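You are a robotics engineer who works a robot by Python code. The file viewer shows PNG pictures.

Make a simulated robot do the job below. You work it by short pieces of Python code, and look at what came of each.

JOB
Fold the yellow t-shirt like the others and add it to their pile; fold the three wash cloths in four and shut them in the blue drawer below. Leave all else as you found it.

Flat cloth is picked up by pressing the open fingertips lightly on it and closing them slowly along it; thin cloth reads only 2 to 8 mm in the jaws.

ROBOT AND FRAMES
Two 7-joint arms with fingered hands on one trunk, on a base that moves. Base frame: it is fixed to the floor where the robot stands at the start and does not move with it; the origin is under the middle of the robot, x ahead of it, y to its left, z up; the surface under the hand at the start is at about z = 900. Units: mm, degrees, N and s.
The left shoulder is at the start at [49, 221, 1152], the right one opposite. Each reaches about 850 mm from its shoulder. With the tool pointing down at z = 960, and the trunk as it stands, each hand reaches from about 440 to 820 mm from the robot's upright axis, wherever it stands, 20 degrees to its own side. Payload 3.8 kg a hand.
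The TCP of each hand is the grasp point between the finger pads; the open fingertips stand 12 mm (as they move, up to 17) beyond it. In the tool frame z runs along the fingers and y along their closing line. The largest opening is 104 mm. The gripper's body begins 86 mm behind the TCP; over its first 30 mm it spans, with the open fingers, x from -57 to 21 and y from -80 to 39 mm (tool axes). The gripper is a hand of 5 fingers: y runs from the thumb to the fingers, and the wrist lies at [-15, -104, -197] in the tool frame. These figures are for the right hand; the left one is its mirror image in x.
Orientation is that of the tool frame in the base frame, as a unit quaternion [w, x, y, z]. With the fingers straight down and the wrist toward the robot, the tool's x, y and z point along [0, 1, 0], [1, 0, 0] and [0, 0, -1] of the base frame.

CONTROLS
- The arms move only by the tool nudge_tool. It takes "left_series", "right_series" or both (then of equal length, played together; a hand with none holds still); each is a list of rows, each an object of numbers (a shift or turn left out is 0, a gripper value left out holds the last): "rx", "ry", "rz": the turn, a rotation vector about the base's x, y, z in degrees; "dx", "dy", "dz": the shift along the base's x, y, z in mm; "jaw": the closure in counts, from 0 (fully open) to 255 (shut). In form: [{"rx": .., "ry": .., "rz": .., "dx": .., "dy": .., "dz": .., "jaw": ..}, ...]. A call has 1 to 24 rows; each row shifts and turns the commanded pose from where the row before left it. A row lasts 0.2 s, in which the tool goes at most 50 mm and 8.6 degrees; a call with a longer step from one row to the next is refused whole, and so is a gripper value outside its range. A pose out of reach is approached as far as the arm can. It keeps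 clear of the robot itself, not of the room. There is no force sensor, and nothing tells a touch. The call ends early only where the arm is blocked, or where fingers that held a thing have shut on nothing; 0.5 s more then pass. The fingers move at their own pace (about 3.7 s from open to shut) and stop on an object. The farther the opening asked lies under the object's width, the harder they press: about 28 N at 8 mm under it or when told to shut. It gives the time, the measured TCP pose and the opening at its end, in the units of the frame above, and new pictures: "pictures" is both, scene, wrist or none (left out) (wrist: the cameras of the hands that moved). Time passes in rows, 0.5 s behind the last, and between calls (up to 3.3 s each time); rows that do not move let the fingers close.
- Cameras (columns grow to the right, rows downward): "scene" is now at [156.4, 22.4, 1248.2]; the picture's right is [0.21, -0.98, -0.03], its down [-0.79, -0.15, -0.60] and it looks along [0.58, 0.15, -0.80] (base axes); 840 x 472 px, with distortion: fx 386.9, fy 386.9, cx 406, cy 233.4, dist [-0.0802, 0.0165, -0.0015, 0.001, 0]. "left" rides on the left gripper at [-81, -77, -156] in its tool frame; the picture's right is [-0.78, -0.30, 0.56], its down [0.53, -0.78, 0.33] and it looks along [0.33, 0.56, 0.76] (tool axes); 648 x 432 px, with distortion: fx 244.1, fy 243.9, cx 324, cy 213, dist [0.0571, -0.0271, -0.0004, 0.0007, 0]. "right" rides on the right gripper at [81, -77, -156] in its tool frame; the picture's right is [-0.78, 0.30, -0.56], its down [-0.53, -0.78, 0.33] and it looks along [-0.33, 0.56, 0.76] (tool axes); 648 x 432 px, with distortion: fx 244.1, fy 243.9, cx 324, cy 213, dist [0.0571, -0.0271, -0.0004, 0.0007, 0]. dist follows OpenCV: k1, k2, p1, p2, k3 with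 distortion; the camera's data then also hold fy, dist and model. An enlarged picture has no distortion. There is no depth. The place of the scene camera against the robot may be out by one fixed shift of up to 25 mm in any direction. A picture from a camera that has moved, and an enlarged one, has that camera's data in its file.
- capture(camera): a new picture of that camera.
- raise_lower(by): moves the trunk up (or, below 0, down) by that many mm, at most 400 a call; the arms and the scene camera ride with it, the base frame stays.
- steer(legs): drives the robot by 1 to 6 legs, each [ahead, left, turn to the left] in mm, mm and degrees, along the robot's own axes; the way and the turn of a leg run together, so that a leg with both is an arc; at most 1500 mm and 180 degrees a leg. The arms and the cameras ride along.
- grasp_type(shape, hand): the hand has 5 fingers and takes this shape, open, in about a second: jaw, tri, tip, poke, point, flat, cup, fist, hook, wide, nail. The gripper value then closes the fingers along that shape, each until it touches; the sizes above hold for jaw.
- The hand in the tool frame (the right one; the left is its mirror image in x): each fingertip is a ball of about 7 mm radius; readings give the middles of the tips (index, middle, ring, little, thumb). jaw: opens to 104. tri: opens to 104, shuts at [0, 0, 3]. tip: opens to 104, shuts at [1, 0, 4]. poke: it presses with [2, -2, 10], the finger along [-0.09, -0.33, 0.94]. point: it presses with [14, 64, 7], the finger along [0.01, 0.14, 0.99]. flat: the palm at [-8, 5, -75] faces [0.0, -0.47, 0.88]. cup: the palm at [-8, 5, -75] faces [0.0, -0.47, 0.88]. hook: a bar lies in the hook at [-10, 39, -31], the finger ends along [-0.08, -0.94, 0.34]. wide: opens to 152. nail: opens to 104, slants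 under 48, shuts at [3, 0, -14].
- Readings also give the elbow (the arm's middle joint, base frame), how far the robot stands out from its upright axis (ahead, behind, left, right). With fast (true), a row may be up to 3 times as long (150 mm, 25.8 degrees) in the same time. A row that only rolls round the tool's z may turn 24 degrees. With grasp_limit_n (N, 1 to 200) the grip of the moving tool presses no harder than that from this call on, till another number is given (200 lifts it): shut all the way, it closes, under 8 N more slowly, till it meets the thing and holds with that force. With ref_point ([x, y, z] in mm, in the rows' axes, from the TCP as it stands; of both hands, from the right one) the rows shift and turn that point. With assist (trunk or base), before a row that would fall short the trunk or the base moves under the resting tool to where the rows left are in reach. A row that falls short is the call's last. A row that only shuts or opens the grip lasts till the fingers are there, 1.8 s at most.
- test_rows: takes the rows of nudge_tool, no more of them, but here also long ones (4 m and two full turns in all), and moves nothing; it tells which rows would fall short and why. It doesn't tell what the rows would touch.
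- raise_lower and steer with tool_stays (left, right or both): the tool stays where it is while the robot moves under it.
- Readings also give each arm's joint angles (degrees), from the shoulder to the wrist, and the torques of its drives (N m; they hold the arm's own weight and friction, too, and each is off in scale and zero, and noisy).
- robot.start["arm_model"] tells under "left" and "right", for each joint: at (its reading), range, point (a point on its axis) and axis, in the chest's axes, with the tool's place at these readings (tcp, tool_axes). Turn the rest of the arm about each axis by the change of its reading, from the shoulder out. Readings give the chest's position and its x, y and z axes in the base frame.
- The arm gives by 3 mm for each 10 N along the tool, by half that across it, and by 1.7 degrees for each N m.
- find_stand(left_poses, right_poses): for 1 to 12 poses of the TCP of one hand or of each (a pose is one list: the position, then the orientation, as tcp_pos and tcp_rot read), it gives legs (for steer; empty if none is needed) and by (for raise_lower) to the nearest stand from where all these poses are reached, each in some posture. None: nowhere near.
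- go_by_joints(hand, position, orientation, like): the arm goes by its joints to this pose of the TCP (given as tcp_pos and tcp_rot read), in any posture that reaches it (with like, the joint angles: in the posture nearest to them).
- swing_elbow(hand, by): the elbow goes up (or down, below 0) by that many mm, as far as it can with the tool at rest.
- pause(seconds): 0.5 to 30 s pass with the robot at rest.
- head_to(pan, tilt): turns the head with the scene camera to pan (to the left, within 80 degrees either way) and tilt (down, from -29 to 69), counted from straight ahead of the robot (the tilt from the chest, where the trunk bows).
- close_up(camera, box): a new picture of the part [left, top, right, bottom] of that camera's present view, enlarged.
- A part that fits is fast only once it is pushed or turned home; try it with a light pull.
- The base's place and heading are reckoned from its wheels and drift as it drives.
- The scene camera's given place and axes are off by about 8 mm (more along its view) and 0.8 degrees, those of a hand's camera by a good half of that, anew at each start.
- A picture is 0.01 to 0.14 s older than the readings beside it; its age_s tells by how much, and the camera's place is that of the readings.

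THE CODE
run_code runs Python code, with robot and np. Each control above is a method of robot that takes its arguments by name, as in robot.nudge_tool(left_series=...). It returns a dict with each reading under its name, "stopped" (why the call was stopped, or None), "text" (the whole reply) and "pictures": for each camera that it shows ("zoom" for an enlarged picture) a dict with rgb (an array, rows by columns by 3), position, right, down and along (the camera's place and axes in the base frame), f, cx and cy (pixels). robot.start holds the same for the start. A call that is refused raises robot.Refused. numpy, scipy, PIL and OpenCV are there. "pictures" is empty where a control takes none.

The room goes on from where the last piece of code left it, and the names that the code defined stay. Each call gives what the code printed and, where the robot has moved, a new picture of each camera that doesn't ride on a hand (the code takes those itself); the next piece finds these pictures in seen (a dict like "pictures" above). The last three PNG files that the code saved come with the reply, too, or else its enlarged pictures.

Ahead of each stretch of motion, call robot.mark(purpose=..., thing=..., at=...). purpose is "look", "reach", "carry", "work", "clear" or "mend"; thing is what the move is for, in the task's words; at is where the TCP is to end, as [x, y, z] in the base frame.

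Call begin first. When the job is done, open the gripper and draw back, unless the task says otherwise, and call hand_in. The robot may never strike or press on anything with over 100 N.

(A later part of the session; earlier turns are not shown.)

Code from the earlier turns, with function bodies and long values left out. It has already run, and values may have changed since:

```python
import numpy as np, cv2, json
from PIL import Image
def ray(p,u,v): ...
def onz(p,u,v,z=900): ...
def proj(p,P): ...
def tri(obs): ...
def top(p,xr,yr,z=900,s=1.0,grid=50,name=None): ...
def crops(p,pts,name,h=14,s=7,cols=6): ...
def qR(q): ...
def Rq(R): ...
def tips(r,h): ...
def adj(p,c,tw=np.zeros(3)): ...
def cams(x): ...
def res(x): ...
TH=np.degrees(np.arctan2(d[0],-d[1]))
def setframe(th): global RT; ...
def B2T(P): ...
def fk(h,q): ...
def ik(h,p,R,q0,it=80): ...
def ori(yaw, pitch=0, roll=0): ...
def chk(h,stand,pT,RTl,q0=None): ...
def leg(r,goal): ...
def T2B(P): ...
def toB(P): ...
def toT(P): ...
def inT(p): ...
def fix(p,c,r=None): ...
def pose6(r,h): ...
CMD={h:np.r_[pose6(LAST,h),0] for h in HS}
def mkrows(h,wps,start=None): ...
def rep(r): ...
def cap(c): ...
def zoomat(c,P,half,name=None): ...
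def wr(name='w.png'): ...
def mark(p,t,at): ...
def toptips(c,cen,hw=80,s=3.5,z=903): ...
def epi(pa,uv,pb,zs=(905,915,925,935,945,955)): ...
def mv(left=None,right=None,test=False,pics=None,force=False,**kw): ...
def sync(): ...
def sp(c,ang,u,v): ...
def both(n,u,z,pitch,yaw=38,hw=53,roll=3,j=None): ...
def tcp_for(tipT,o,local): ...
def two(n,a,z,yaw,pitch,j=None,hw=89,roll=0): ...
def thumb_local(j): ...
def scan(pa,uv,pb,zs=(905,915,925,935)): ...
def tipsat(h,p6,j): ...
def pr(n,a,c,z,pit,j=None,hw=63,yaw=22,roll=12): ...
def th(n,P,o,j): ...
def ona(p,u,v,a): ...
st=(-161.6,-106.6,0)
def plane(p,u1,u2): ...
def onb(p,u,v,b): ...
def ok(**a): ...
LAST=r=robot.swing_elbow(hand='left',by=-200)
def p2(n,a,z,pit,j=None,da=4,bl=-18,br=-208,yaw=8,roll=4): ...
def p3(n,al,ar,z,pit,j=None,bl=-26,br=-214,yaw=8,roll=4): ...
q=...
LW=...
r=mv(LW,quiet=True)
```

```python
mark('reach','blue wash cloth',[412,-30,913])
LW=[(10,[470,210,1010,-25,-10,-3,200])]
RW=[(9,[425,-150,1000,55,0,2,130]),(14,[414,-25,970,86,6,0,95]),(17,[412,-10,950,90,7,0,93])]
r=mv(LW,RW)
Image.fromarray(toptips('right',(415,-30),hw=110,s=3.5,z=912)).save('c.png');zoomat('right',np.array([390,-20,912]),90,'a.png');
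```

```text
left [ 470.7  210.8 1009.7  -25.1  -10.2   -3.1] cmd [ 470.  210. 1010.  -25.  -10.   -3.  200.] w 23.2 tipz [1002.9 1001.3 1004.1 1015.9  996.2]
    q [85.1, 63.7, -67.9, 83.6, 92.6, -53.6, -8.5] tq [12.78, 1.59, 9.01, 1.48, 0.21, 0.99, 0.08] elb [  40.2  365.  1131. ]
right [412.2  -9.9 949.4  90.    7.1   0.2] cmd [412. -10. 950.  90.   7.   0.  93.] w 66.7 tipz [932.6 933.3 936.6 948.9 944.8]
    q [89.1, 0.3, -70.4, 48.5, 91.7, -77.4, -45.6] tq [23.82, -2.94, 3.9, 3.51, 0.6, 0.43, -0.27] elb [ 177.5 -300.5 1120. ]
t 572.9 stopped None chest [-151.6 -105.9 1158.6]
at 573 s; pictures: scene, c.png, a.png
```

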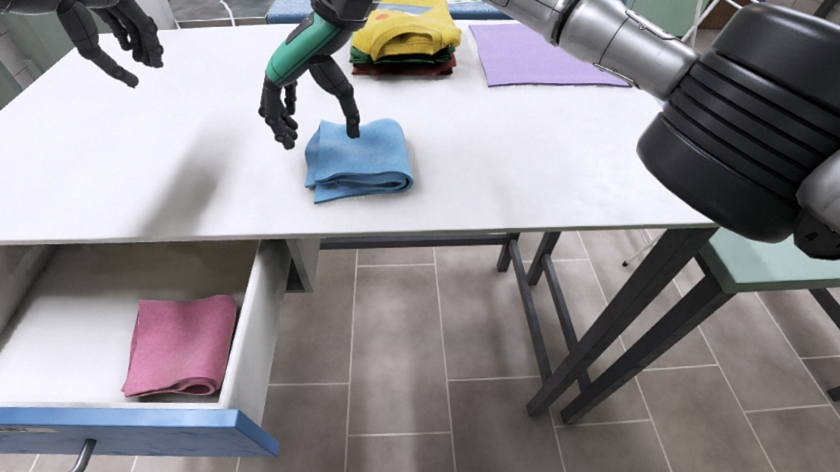

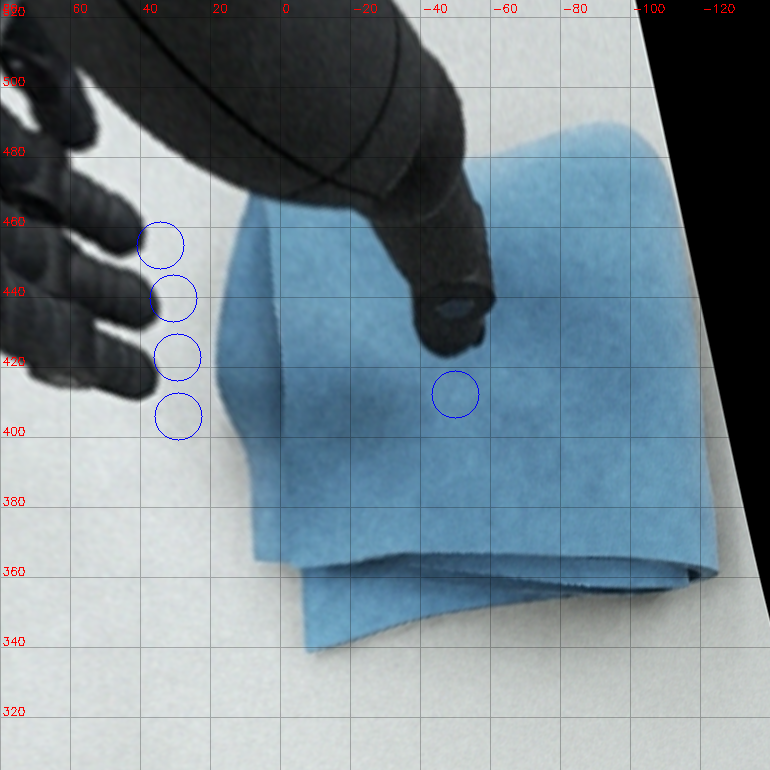

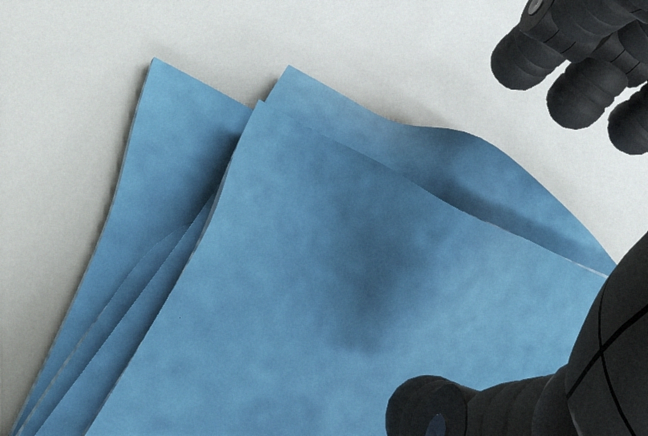

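```python
RW=[(4,[412,-10,921]),(5,[412,-10,915.5]),(6,[]),(16,[412,-33,912.3,None,None,None,222]),(17,[412,-37,912.3,None,None,None,255]),(20,[])]
r=mv(right=RW,quiet=True);print(r['right_gripper_width'],r['right_fingertips'],pose6(r,'right'))
mark('carry','blue wash cloth',[205,335,803])
r=mv(right=[(4,[412,-48,955,90,0,0])],quiet=True);print(r['right_gripper_width'],r['right_fingertips'])
zoomat('right',np.array([408,-50,930]),130,'a.png');zoomat('scene',np.array([410,-60,930]),80,'b.png');zoomat('left',np.array([410,-50,930]),60,'c.png');
```

```text
RESYNC right
14.0 [[5.1, 16.4, 3.9], [-11.1, 14.1, 2.1], [-27.6, 11.8, 1.1], [-43.3, 11.8, -12.3], [0.6, -7.3, -0.3]] [410.4 -33.5 918.7  90.    6.5   0. ]
RESYNC right
11.9 [[1.8, 16.0, 4.3], [-11.6, 12.8, 2.9], [-27.9, 10.6, 0.6], [-43.8, 11.0, -12.5], [0.6, -7.3, -0.3]]
at 580 s; pictures: scene, a.png, b.png, c.png
```

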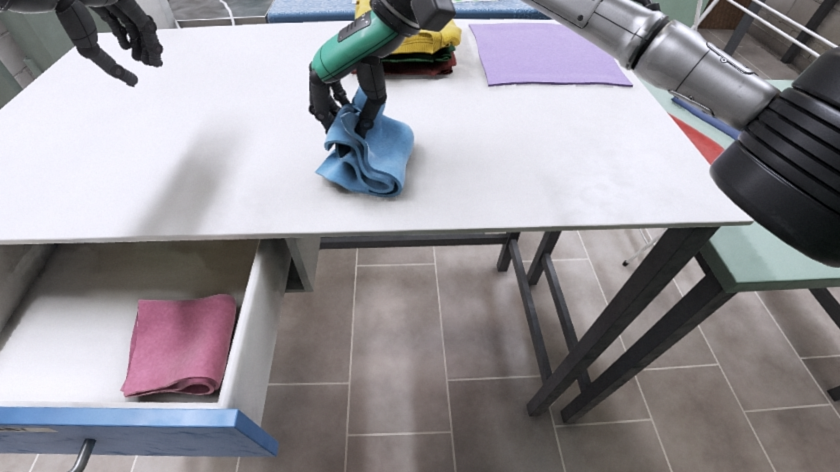

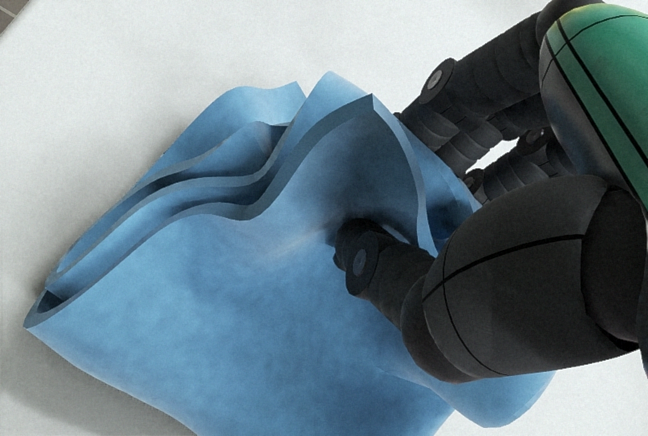

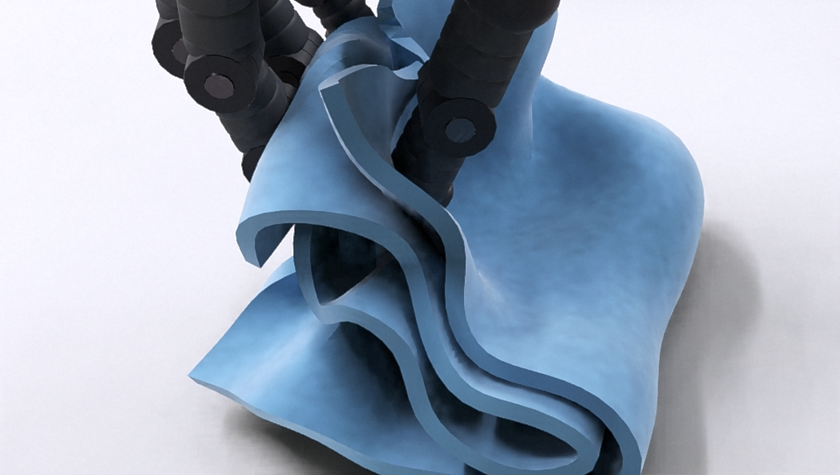

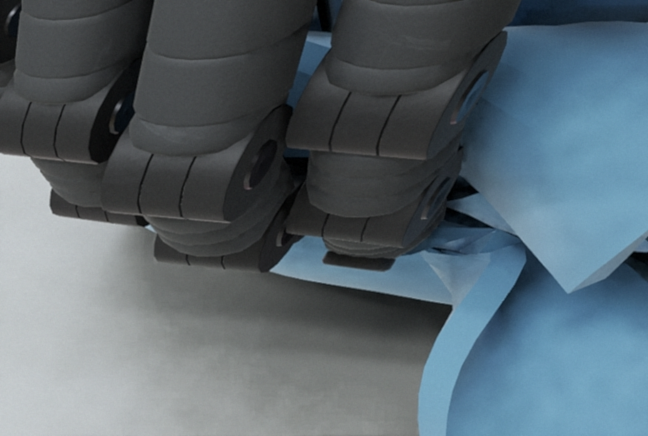

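```python
print(CMD['right'])
r=mv(right=[(7,[412,-60,1035,90,-8,0])],quiet=True);print(r['right_gripper_width'],r['right_fingertips'])
zoomat('right',np.array([408,-60,995]),160,'a.png');zoomat('scene',np.array([410,-60,990]),90,'b.png');zoomat('left',np.array([410,-55,990]),110,'c.png');
```

```text
[413.6 -51.3 948.6  90.2   0.5  -0.2 255. ]
8.1 [[12.0, 16.6, 5.0], [-9.8, 14.0, 3.8], [-28.4, 7.3, 0.8], [-43.1, 8.4, -11.6], [8.2, -6.1, 0.9]]
at 582 s; pictures: scene, a.png, b.png, c.png
```

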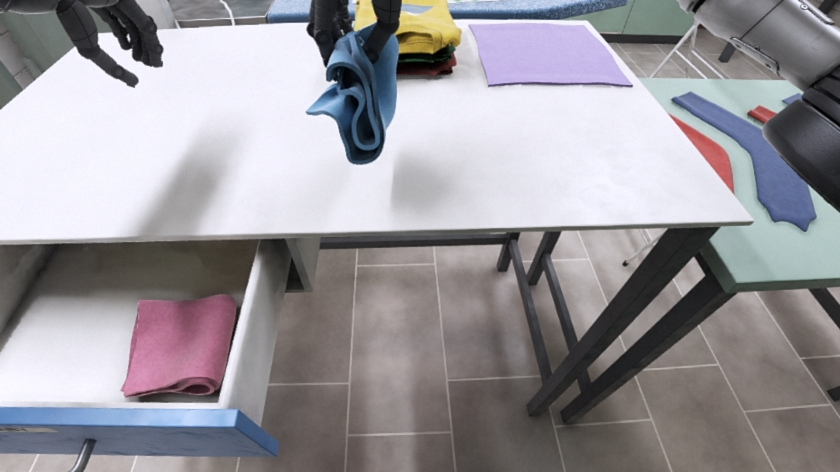

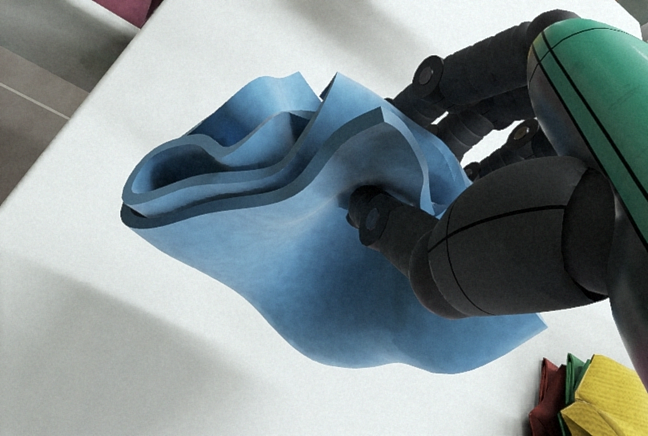

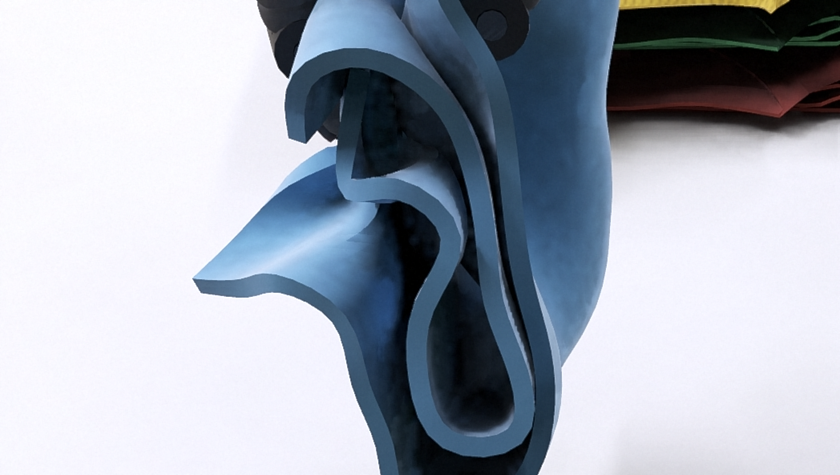

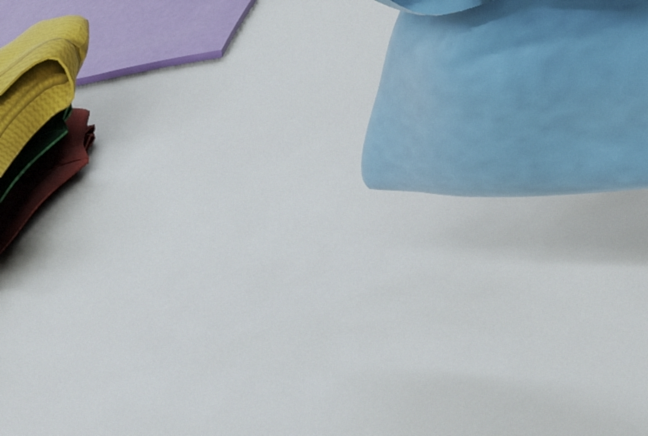

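```python
l=leg(LAST,(-270,235,0));print(l)
LAST=r=robot.steer(legs=[l]);sync()
print(toT(list(r['robot x, y, heading'][:2])+[0]),r['robot x, y, heading'][2]-TH,r['stopped'],CMD)
S=cap('scene');Image.fromarray(S['rgb']).save('s.png');Image.fromarray(cv2.resize(cap('right')['rgb'],None,fx=1.5,fy=1.5)).save('a.png')
```

```text
[-108.73412959960866, 341.5472106282811, 0.09737315552158421]
[-272.4  250.6    0. ] 0.10262684447841863 None {'left': array([ 360.6,  567.5, 1009.7,  -24.8,  -10.1,   -3.1,  200. ]), 'right': array([ 303.3,  296.3, 1035.3,   89.9,   -8.1,    0.4,  255. ])}
at 585 s; pictures: scene, s.png, a.png
```

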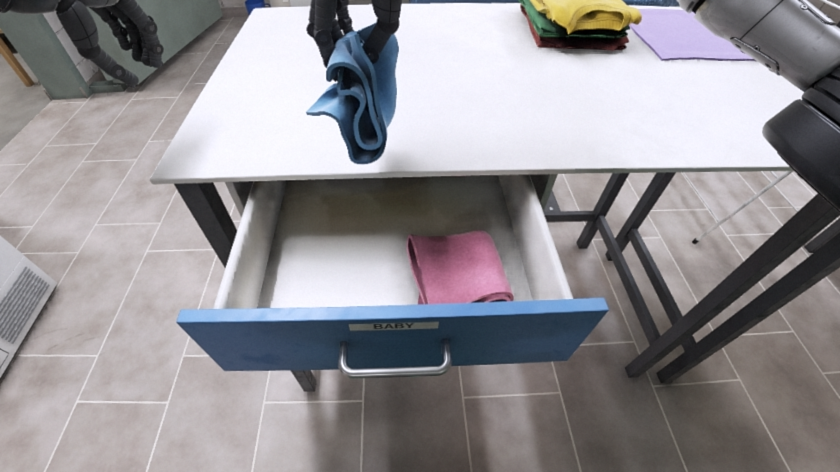

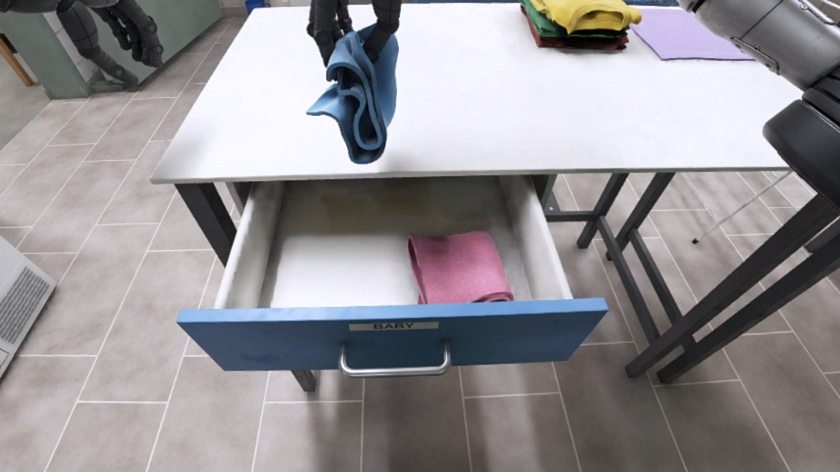

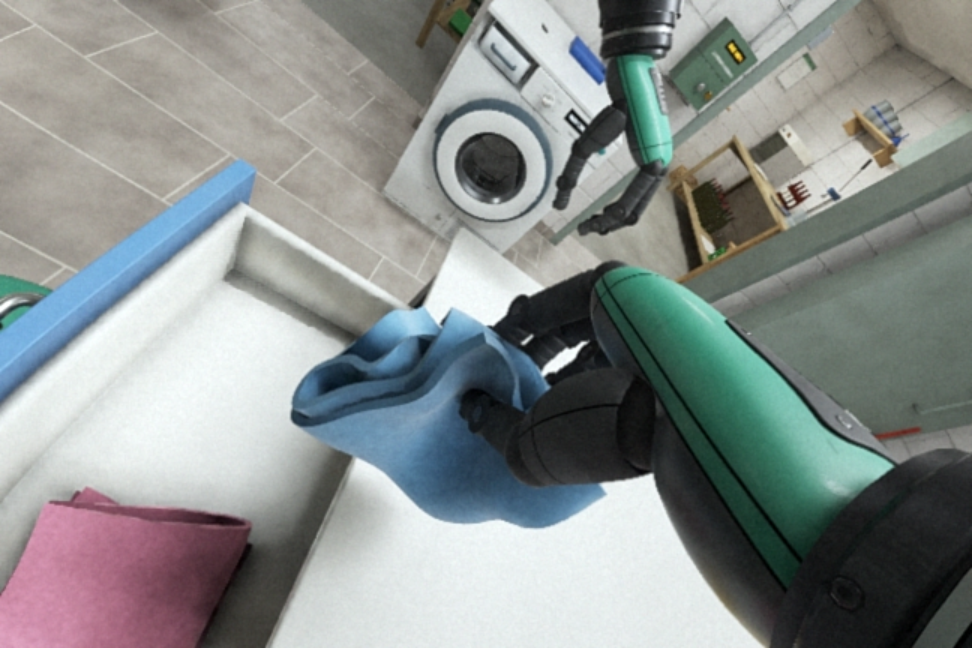

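```python
Rc=cap('right')
print('panel inner L',tri([(S,181,309),(Rc,257/1.5,170/1.5)]),'R',onz(S,604,298,889).round(1))
print('wall top inner L',onz(Rc,245/1.5,218/1.5,867).round(1),[onz(S,*uv,867).round(1).tolist() for uv in ((226,307),(257,183),(559,298),(524,177))])
print('floor L',onz(Rc,235/1.5,270/1.5,770).round(1),[onz(S,*uv,770).round(1).tolist() for uv in ((260,305),(284,184))])
print('table edge',[onz(S,*uv,901).round(1).tolist() for uv in ((152,179),(400,173),(700,167))],[onz(Rc,u/1.5,v/1.5,901).round(1).tolist() for u,v in ((355,460),(280,640))])
print('pink',[onz(S,*uv,788).round(1).tolist() for uv in ((409,237),(489,233),(422,300))])
print('packet near bottom',tri([(S,365,162),(Rc,293/1.5,415/1.5)]),'far corner',tri([(S,396,38),(Rc,605/1.5,490/1.5)]),'flap',tri([(S,307,113),(Rc,425/1.5,307/1.5)]))
for z in (940,960): print(onz(Rc,445/1.5,520/1.5,z).round(),onz(Rc,540/1.5,527/1.5,z).round())
```

```text
panel inner L (array([ 98.5, 472.6, 885.4]), [0.5, 0.5]) R [106.1  39.7 889. ]
wall top inner L [115.3 434.9 867. ] [[111.4, 434.9, 867.0], [306.3, 447.9, 867.0], [120.0, 76.5, 867.0], [314.5, 75.2, 867.0]]
floor L [114.4 442.2 770. ] [[169.1, 440.0, 770.0], [409.5, 453.9, 770.0]]
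table edge [[279.8, 573.0, 901.0], [284.9, 248.2, 901.0], [297.6, -157.5, 901.0]] [[287.7, 282.9, 901.0], [293.1, 187.4, 901.0]]
pink [[272.4, 236.5, 788.0], [279.0, 117.1, 788.0], [166.0, 220.9, 788.0]]
packet near bottom (array([233.5, 279.5, 959.2]), [5.6, 5.6]) far corner (array([ 349.6,  259.7, 1054.8]), [13.5, 13.5]) flap (array([ 259.1,  343.9, 1007.4]), [1.6, 1.6])
[349. 262. 940.] [430. 285. 940.]
[338. 257. 960.] [412. 278. 960.]
at 585 s; pictures: none, as the robot has not moved
```

```python
RW=[(6,[200,385,1015,92,-8,0]),(12,[196,404,868,93,-9,0]),(16,[197,372,830,93,-12,0]),(21,[198,330,803,93,-15,0])]
mark('carry','blue wash cloth',RW[-1][1])
r=mv(right=RW)
zoomat('right',np.array([198,350,790]),150,'a.png');zs=zoomat('scene',np.array([200,330,810]),110,'b.png')
```

```text
left [ 360.2  568.8 1009.7  -24.8  -10.1   -3.1] cmd [ 360.6  567.5 1009.7  -24.8  -10.1   -3.1  200. ] w 23.2 tipz [1002.9 1001.3 1004.1 1015.9  996.2]
    q [85.1, 63.7, -67.9, 83.6, 92.6, -53.7, -8.5] tq [13.1, 1.42, 8.88, 1.49, 0.23, 1.03, 0.1] elb [ -70.4  721.4 1131.1]
right [197.4 331.8 804.1  93.  -14.8  -0.3] cmd [198. 330. 803.  93. -15.   0. 255.] w 7.6 tipz [796.5 797.1 799.  810.7 795.4]
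    q [60.3, 25.0, -69.9, 84.1, 95.9, -51.2, -54.2] tq [17.22, -2.01, 4.0, 4.5, 0.41, 0.12, -0.42] elb [  5.4 -68.  993.2]
t 589.3 stopped None chest [-261.   250.2 1158.3]
at 589 s; pictures: scene, a.png, b.png
```

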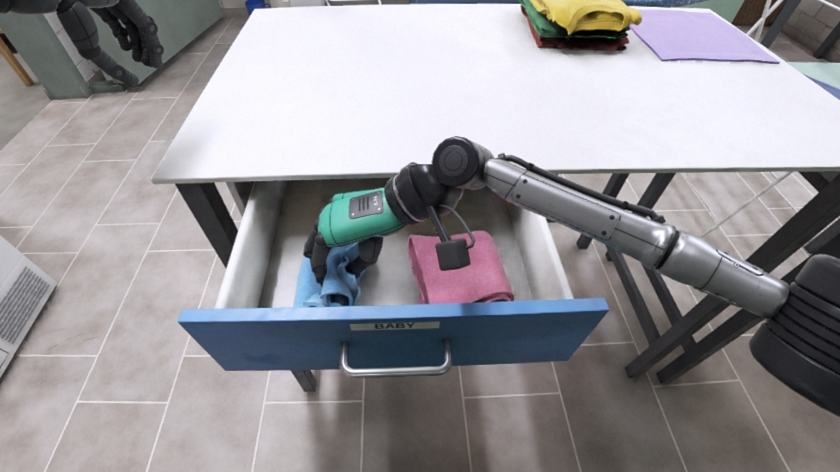

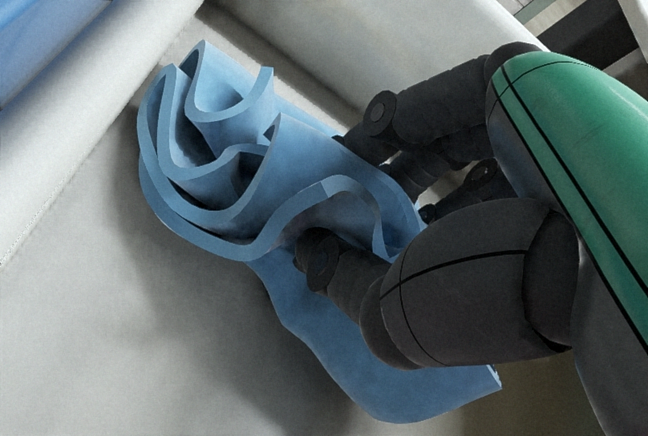

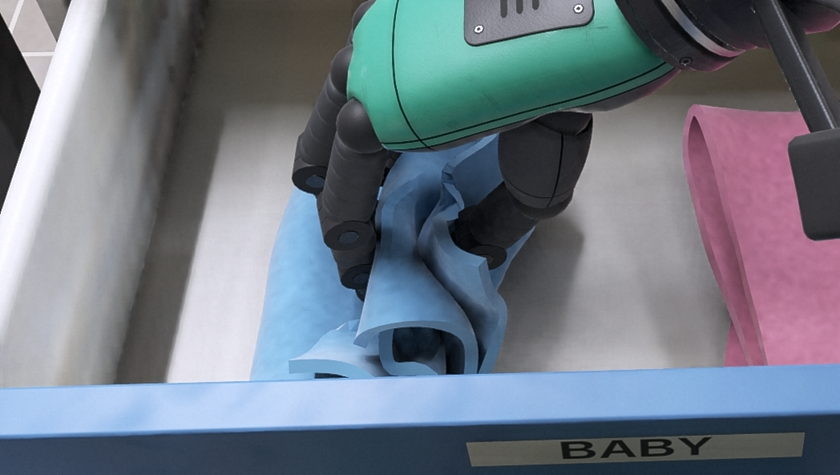

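```python
mark('clear','blue wash cloth',[230,200,1000])
RW=[(3,[197,324,804,93,-15,0,205]),(7,[192,292,803,93,-14,0,205]),(10,[190,264,808,93,-13,0,205]),(14,[195,250,880,90,-10,0,200]),(19,[230,180,990,70,-8,0,200])]
r=mv(right=RW,quiet=True)
zoomat('right',np.array([198,330,785]),110,'a.png');zs=zoomat('scene',np.array([200,290,800]),110,'b.png')
```

```text
at 594 s; pictures: scene, a.png, b.png
```

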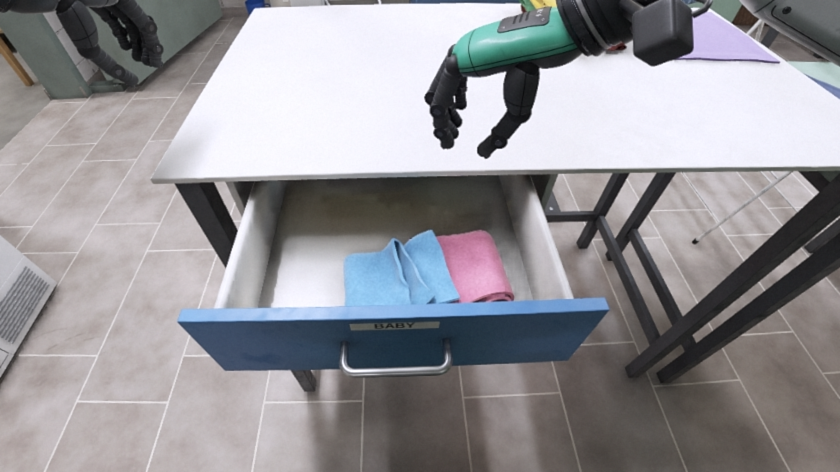

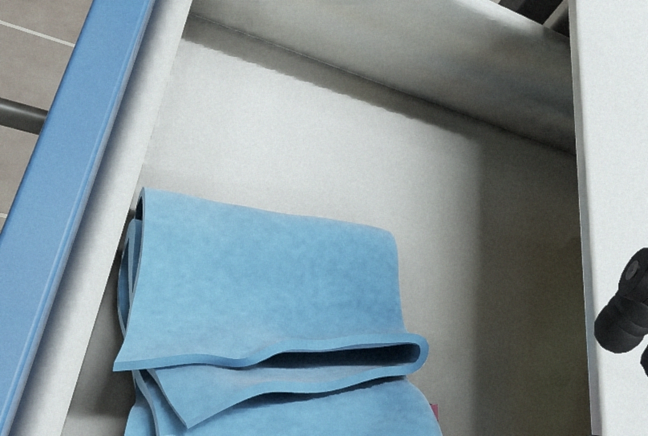

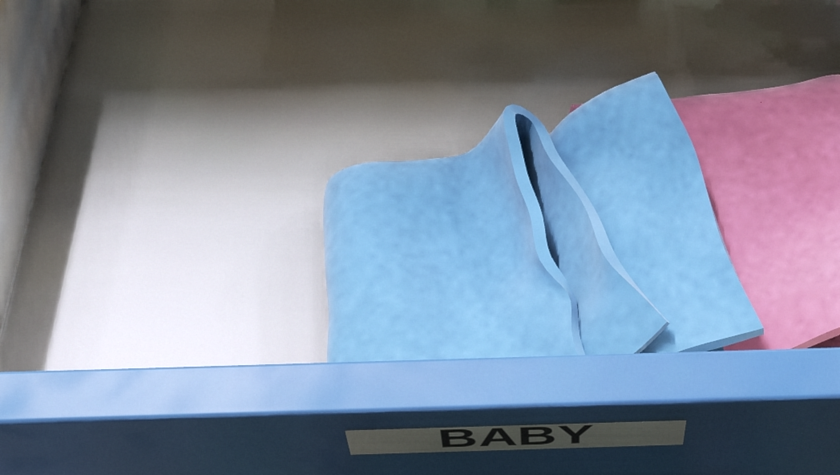

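```python
zr=zoomat('right',np.array([190,255,785]),130,'a.png');zs=zoomat('scene',np.array([200,250,790]),90,'b.png')
top(cap('right'),(100,320),(60,450),785,2.4,20,'t.png');
```

```text
at 594 s; pictures: a.png, b.png, t.png
```

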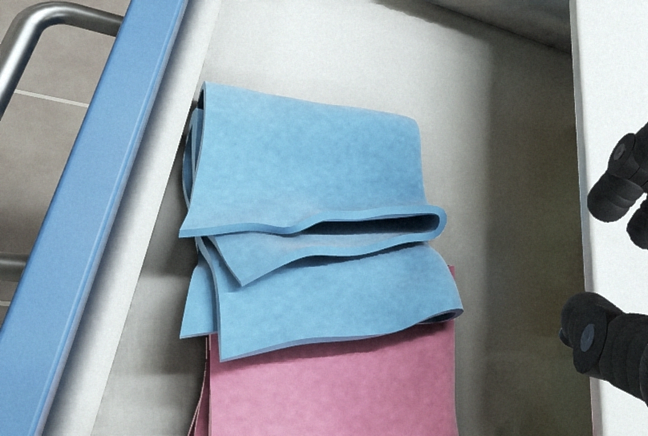

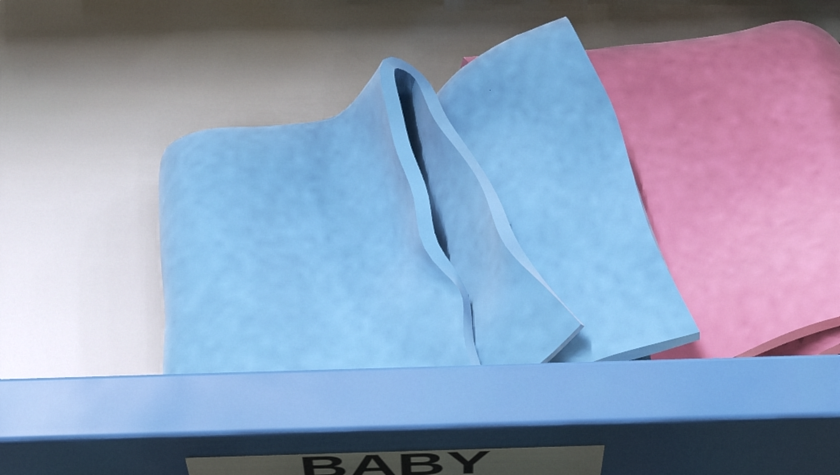

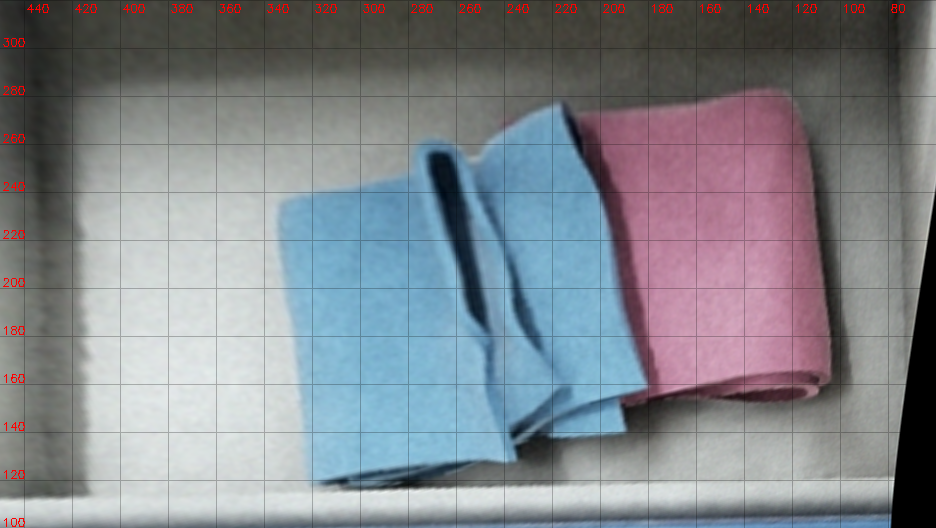

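```python
for n,a,b in (('loop top',(395,58),(446,218)),('L3 corner',(583,325),(242,286)),('L2 corner',(699,335),(222,362)),('L2 far',(567,17),(462,308)),('top kink',(455,275),(310,222)),('L3 mid',(505,225),(320,256)),('fold far',(165,150),(416,122))):
    print(n,tri([(zs,*a),(zr,*b)]))
```

```text
loop top (array([250.8, 258.5, 812. ]), [0.7, 0.7])
L3 corner (array([156.7, 207. , 813.5]), [0.5, 0.5])
L2 corner (array([156.9, 175.5, 807.5]), [0.5, 0.5])
L2 far (array([261.2, 206.7, 818.7]), [1.0, 1.0])
top kink (array([179.2, 242.6, 806.5]), [2.9, 2.9])
L3 mid (array([187.5, 226.3, 814.3]), [0.5, 0.5])
fold far (array([234.6, 329.1, 788.5]), [0.9, 0.9])
at 594 s; pictures: none, as the robot has not moved
```

```python
mark('mend','blue wash cloth',[194,232,793])
RW=[(6,[195,235,900,98,-4,0,120]),(11,[191,245,835,102,-4,0,60]),th(15,(201,199,788.5),(102,-4,0),60),(16,[]),th(23,(201,199,788.5),(102,-6,0),155)]
r=mv(right=RW);print(r['right_fingertips'])
zr=zoomat('right',np.array([190,245,785]),170,'a.png');zs=zoomat('scene',np.array([200,250,790]),90,'b.png')
```

```text
left [ 360.   567.7 1010.1  -24.8  -10.1   -3.1] cmd [ 360.6  567.5 1009.7  -24.8  -10.1   -3.1  200. ] w 23.2 tipz [1003.3 1001.7 1004.5 1016.3  996.6]
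    q [85.2, 63.8, -67.8, 83.6, 92.6, -53.8, -8.5] tq [13.45, 1.6, 8.64, 1.44, 0.24, 0.96, 0.12] elb [ -70.5  721.6 1130.1]
right [195.  225.2 798.7 102.2  -5.7  -0.3] cmd [195.4 225.3 794.3 102.   -6.    0.  155. ] w 36.7 tipz [790.5 792.  794.4 807.1 789.6]
    q [62.6, 35.0, -69.3, 86.8, 99.6, -64.7, -64.5] tq [13.09, -1.81, 2.27, 3.04, 0.34, 0.22, -0.37] elb [  -5.2 -114.7 1013.8]
t 598.8 stopped None chest [-261.1  249.2 1157.6]
[[5.9, 24.8, 3.6], [-10.9, 27.7, 2.5], [-27.0, 24.9, -0.1], [-42.6, 26.9, -12.5], [-0.1, -15.4, 0.6]]
at 599 s; pictures: scene, a.png, b.png
```

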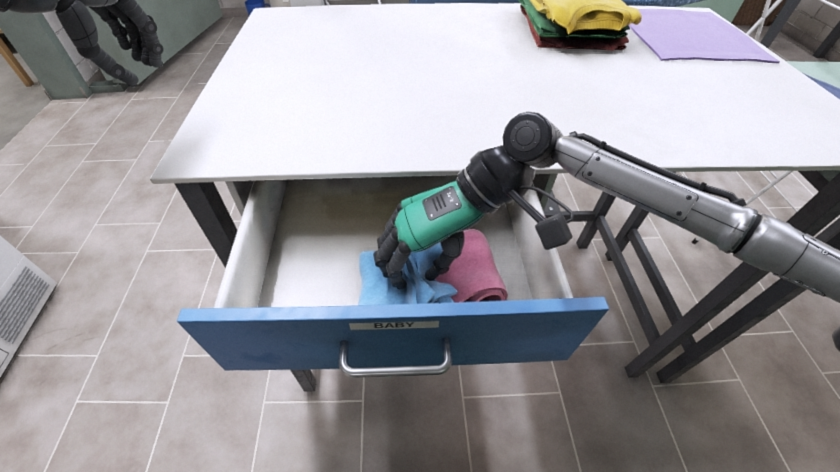

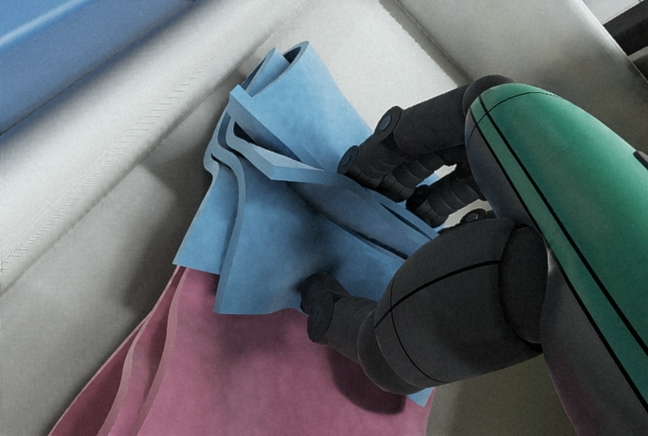

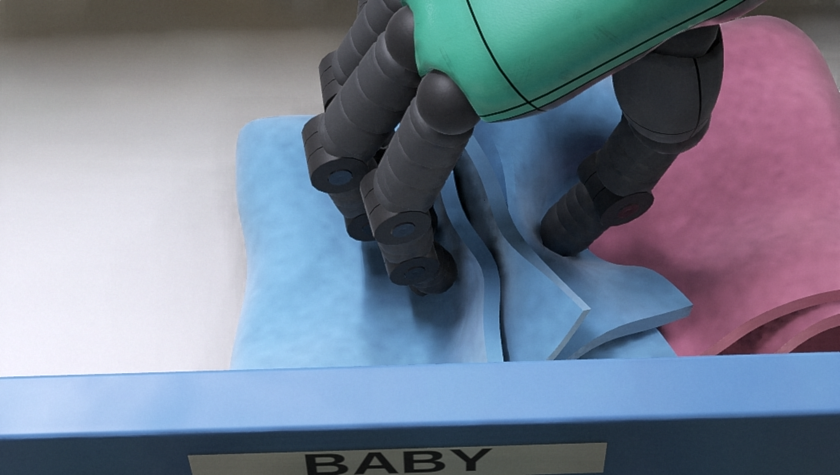

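```python
r=mv(right=[(4,[195,222,835,100,-6,0,150]),(7,[197,205,865,98,-10,0,150])],quiet=True)
zr=zoomat('right',np.array([190,245,785]),150,'a.png');zs=zoomat('scene',np.array([200,240,795]),90,'b.png');top(cap('right'),(100,320),(60,450),795,2.4,20,'t.png');
```

```text
at 601 s; pictures: scene, a.png, b.png, t.png
```

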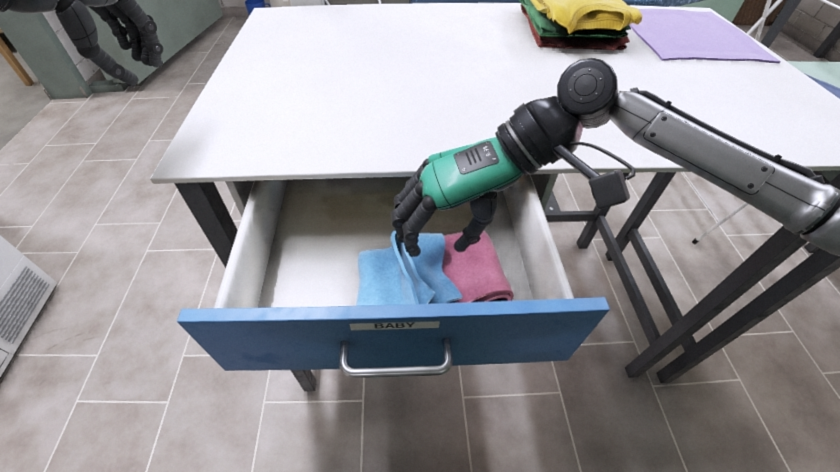

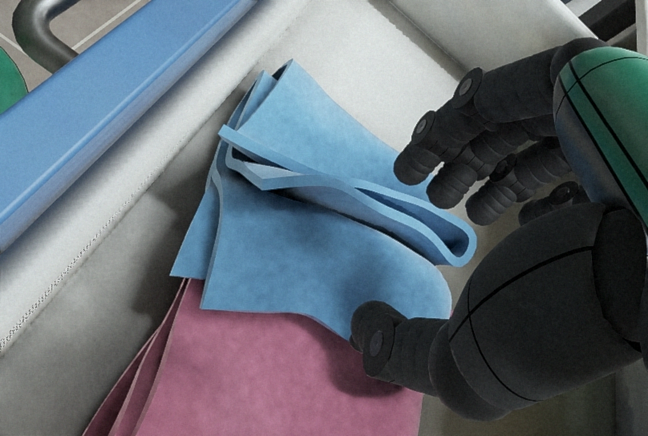

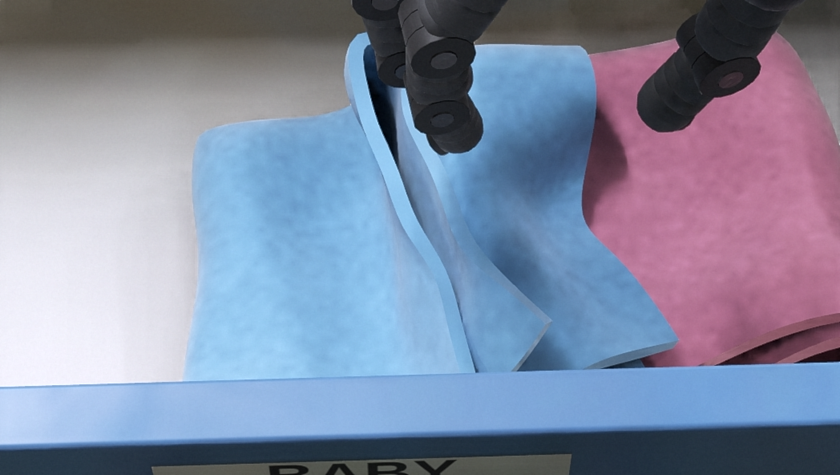

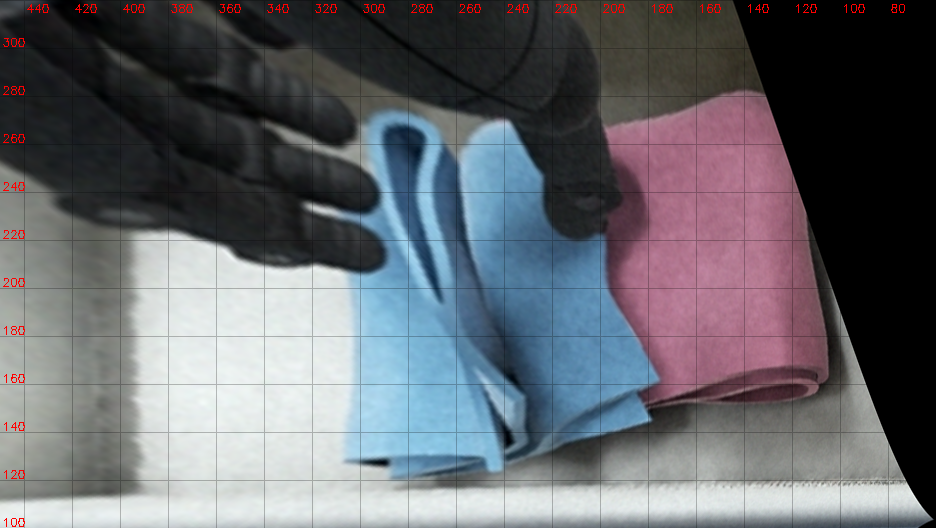

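```python
for n,a,b in (('loop top',(362,34),(476,235)),('L3 corner',(550,320),(262,189)),('L2 corner',(677,343),(203,308)),('L2 notch',(585,222),(350,340))):
    print(n,tri([(zs,*a),(zr,*b)]))
for uv in ((400,200),(440,275),(460,230),(425,140),(480,255),(470,200)): scan(zs,uv,zr,zs=(800,810,820,830))
print(pose6(LAST,'right'))
```

```text
loop top (array([244.4, 257.3, 834.3]), [0.4, 0.4])
L3 corner (array([149.8, 208.2, 831.7]), [0.3, 0.3])
L2 corner (array([160.4, 171.9, 803.1]), [1.0, 1.0])
L2 notch (array([215.1, 194.6, 794.4]), [8.6, 8.6])
(400, 200) [(800, [210.0, 247.0], [371.0, 232.0]), (810, [202.0, 247.0], [372.0, 216.0]), (820, [195.0, 246.0], [372.0, 200.0]), (830, [188.0, 246.0], [373.0, 182.0])]
(440, 275) [(800, [184.0, 235.0], [320.0, 217.0]), (810, [177.0, 236.0], [320.0, 201.0]), (820, [171.0, 236.0], [321.0, 183.0]), (830, [164.0, 236.0], [321.0, 164.0])]
(460, 230) [(800, [199.0, 229.0], [340.0, 247.0]), (810, [192.0, 230.0], [341.0, 231.0]), (820, [185.0, 230.0], [341.0, 213.0]), (830, [179.0, 230.0], [342.0, 195.0])]
(425, 140) [(800, [231.0, 239.0], [399.0, 270.0]), (810, [224.0, 239.0], [400.0, 255.0]), (820, [216.0, 239.0], [401.0, 239.0]), (830, [209.0, 239.0], [402.0, 222.0])]
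(480, 255) [(800, [190.0, 224.0], [320.0, 246.0]), (810, [184.0, 224.0], [321.0, 229.0]), (820, [177.0, 225.0], [321.0, 211.0]), (830, [171.0, 225.0], [322.0, 192.0])]
(470, 200) [(800, [209.0, 226.0], [355.0, 266.0]), (810, [202.0, 227.0], [355.0, 250.0]), (820, [195.0, 227.0], [356.0, 233.0]), (830, [188.0, 227.0], [357.0, 214.0])]
[195.8 205.5 865.4  98.   -9.8  -0.1]
at 601 s; pictures: none, as the robot has not moved
```

```python
import inspect
ps=cap('scene'); pw=cap('right')
from PIL import Image
Image.fromarray(ps['rgb']).save('s.png'); Image.fromarray(pw['rgb']).resize((1296,864)).save('r.png')
zoomat('scene',[190,250,800],130,'z.png')
print(CMD)
```

```text
{'left': array([ 360.6,  567.5, 1009.7,  -24.8,  -10.1,   -3.1,  200. ]), 'right': array([197., 205., 865.,  98., -10.,   0., 150.])}
at 601 s; pictures: s.png, r.png, z.png
```

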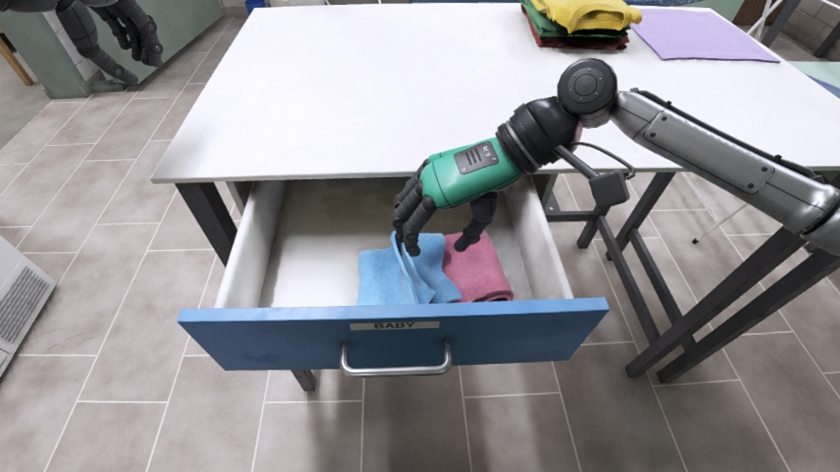

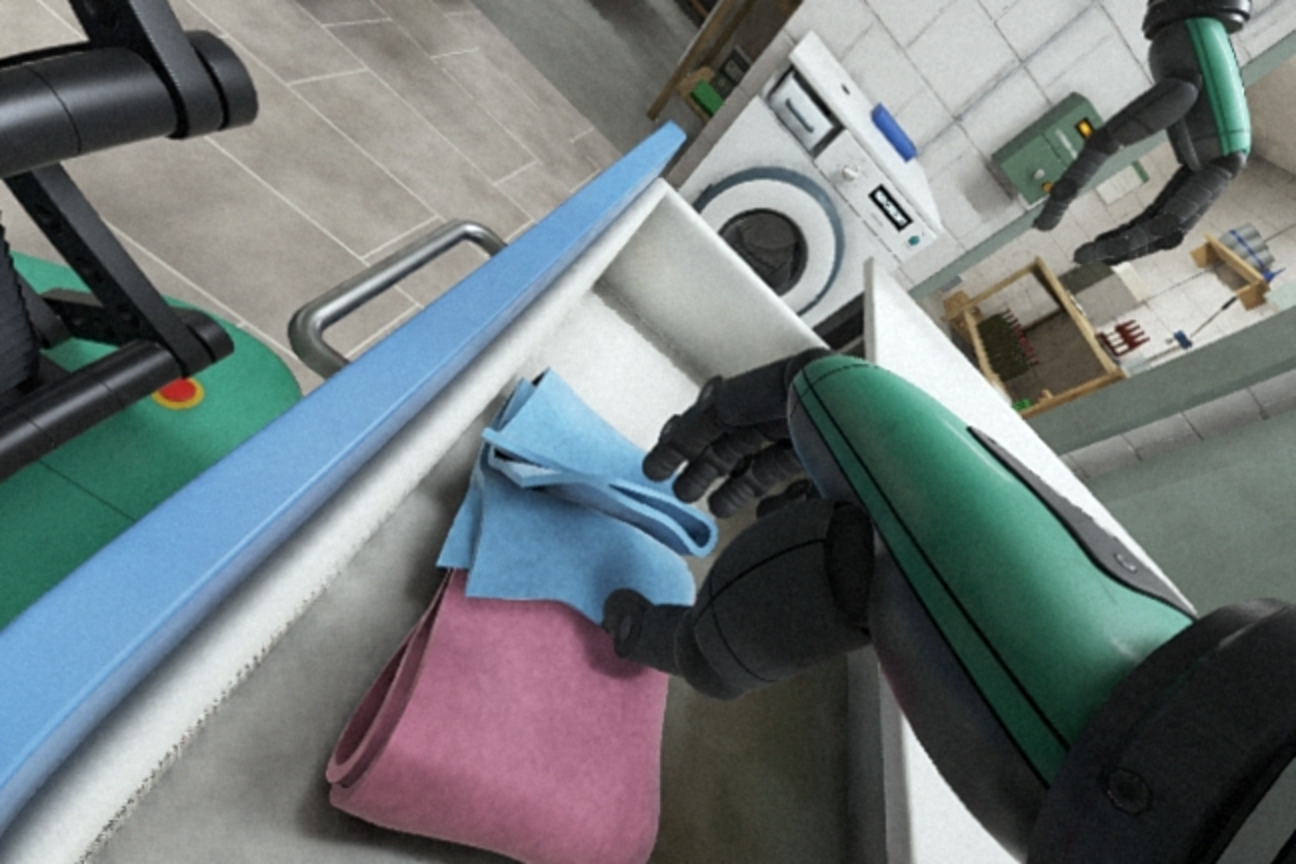

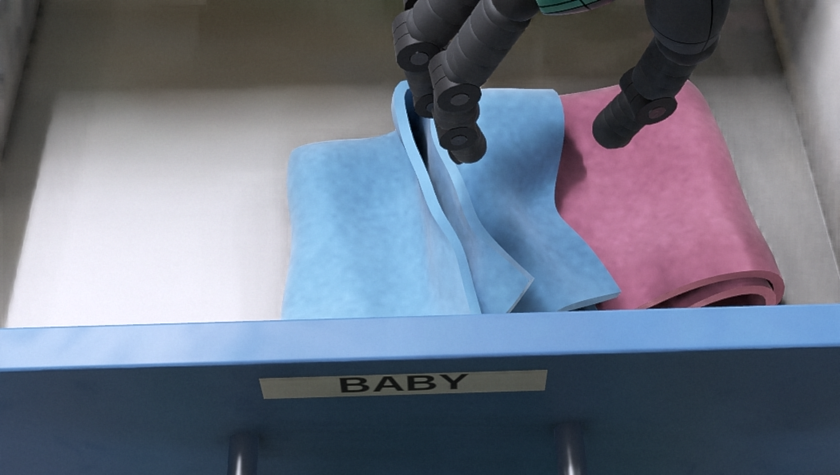

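```python
zr=zoomat('right',[195,245,805],90,'zr.png')
zs=zoomat('scene',[195,245,805],70,'zs.png')
rep(LAST)
print(toT(tips(LAST,'right')))
print(LAST['text'])
```

```text
left [ 360.2  568.7 1010.   -24.8  -10.1   -3.1] cmd [ 360.6  567.5 1009.7  -24.8  -10.1   -3.1  200. ] w 23.2 tipz [1003.2 1001.6 1004.4 1016.2  996.5]
    q [85.3, 63.8, -67.8, 83.6, 92.6, -53.8, -8.5] tq [13.11, 1.4, 8.38, 1.61, 0.25, 0.99, 0.11] elb [ -70.5  721.6 1130.1]
right [195.8 205.5 865.4  98.   -9.8  -0.1] cmd [197. 205. 865.  98. -10.   0. 150.] w 42.9 tipz [859.2 859.  862.5 875.3 850.5]
    q [63.5, 41.8, -63.2, 94.6, 104.2, -66.4, -59.0] tq [18.12, -1.48, 5.25, 4.03, 0.79, 0.32, -0.34] elb [ -17.8 -145.7 1031. ]
t 600.7 stopped None chest [-260.5  250.  1157.5]
[[186.4 232.4 866.2]
 [202.7 234.5 866. ]
 [218.1 236.9 869.5]
 [234.5 238.7 882.3]
 [199.3 176.8 857.5]]
t: 600.7
left_tcp_pos: [543.6, 397.1, 1010.0]
left_tcp_rot: [0.092, 0.925, 0.368, 0.008]
left_gripper_width: 23.2
left_shape: jaw
left_fingertips: [[-5.7, 18.4, 3.4], [11.4, 18.9, 4.2], [28.2, 19.1, 0.5], [42.5, 21.2, -11.9], [-0.4, -19.0, 3.2]]
left_joint angles: [85.3, 63.8, -67.8, 83.6, 92.6, -53.8, -8.5]
left_joint torques: [13.11, 1.4, 8.38, 1.61, 0.25, 0.99, 0.11]
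left_elbow: [198.9, 697.2, 1130.1]
right_tcp_pos: [257.5, 119.4, 865.4]
right_tcp_rot: [0.011, 0.117, 0.989, 0.085]
right_gripper_width: 42.9
right_shape: jaw
right_fingertips: [[5.6, 27.7, 4.0], [-10.9, 27.5, 4.2], [-26.5, 28.3, 0.8], [-43.0, 30.0, -11.9], [0.5, -29.8, 2.9]]
right_joint angles: [63.5, 41.8, -63.2, 94.6, 104.2, -66.4, -59.0]
right_joint torques: [18.12, -1.48, 5.25, 4.03, 0.79, 0.32, -0.34]
right_elbow: [-70.0, -129.0, 1031.0]
right joints allow a turn about the tool's z of: [200.0, -130.0]
trunk travel left (down, up): [-230.0, 226.0]
robot x, y, heading: [-161.6, 333.2, -21.4]
stands out: [690.0, 360.0, 540.0, 470.0]
chest position: [-150.7, 328.1, 1157.5]
chest axes: [[0.9232, -0.3599, -0.1351], [0.3632, 0.9317, 0.0], [0.1259, -0.0491, 0.9908]]
head pan, tilt: [-0.1, 42.0]
at 601 s; pictures: zr.png, zs.png
```

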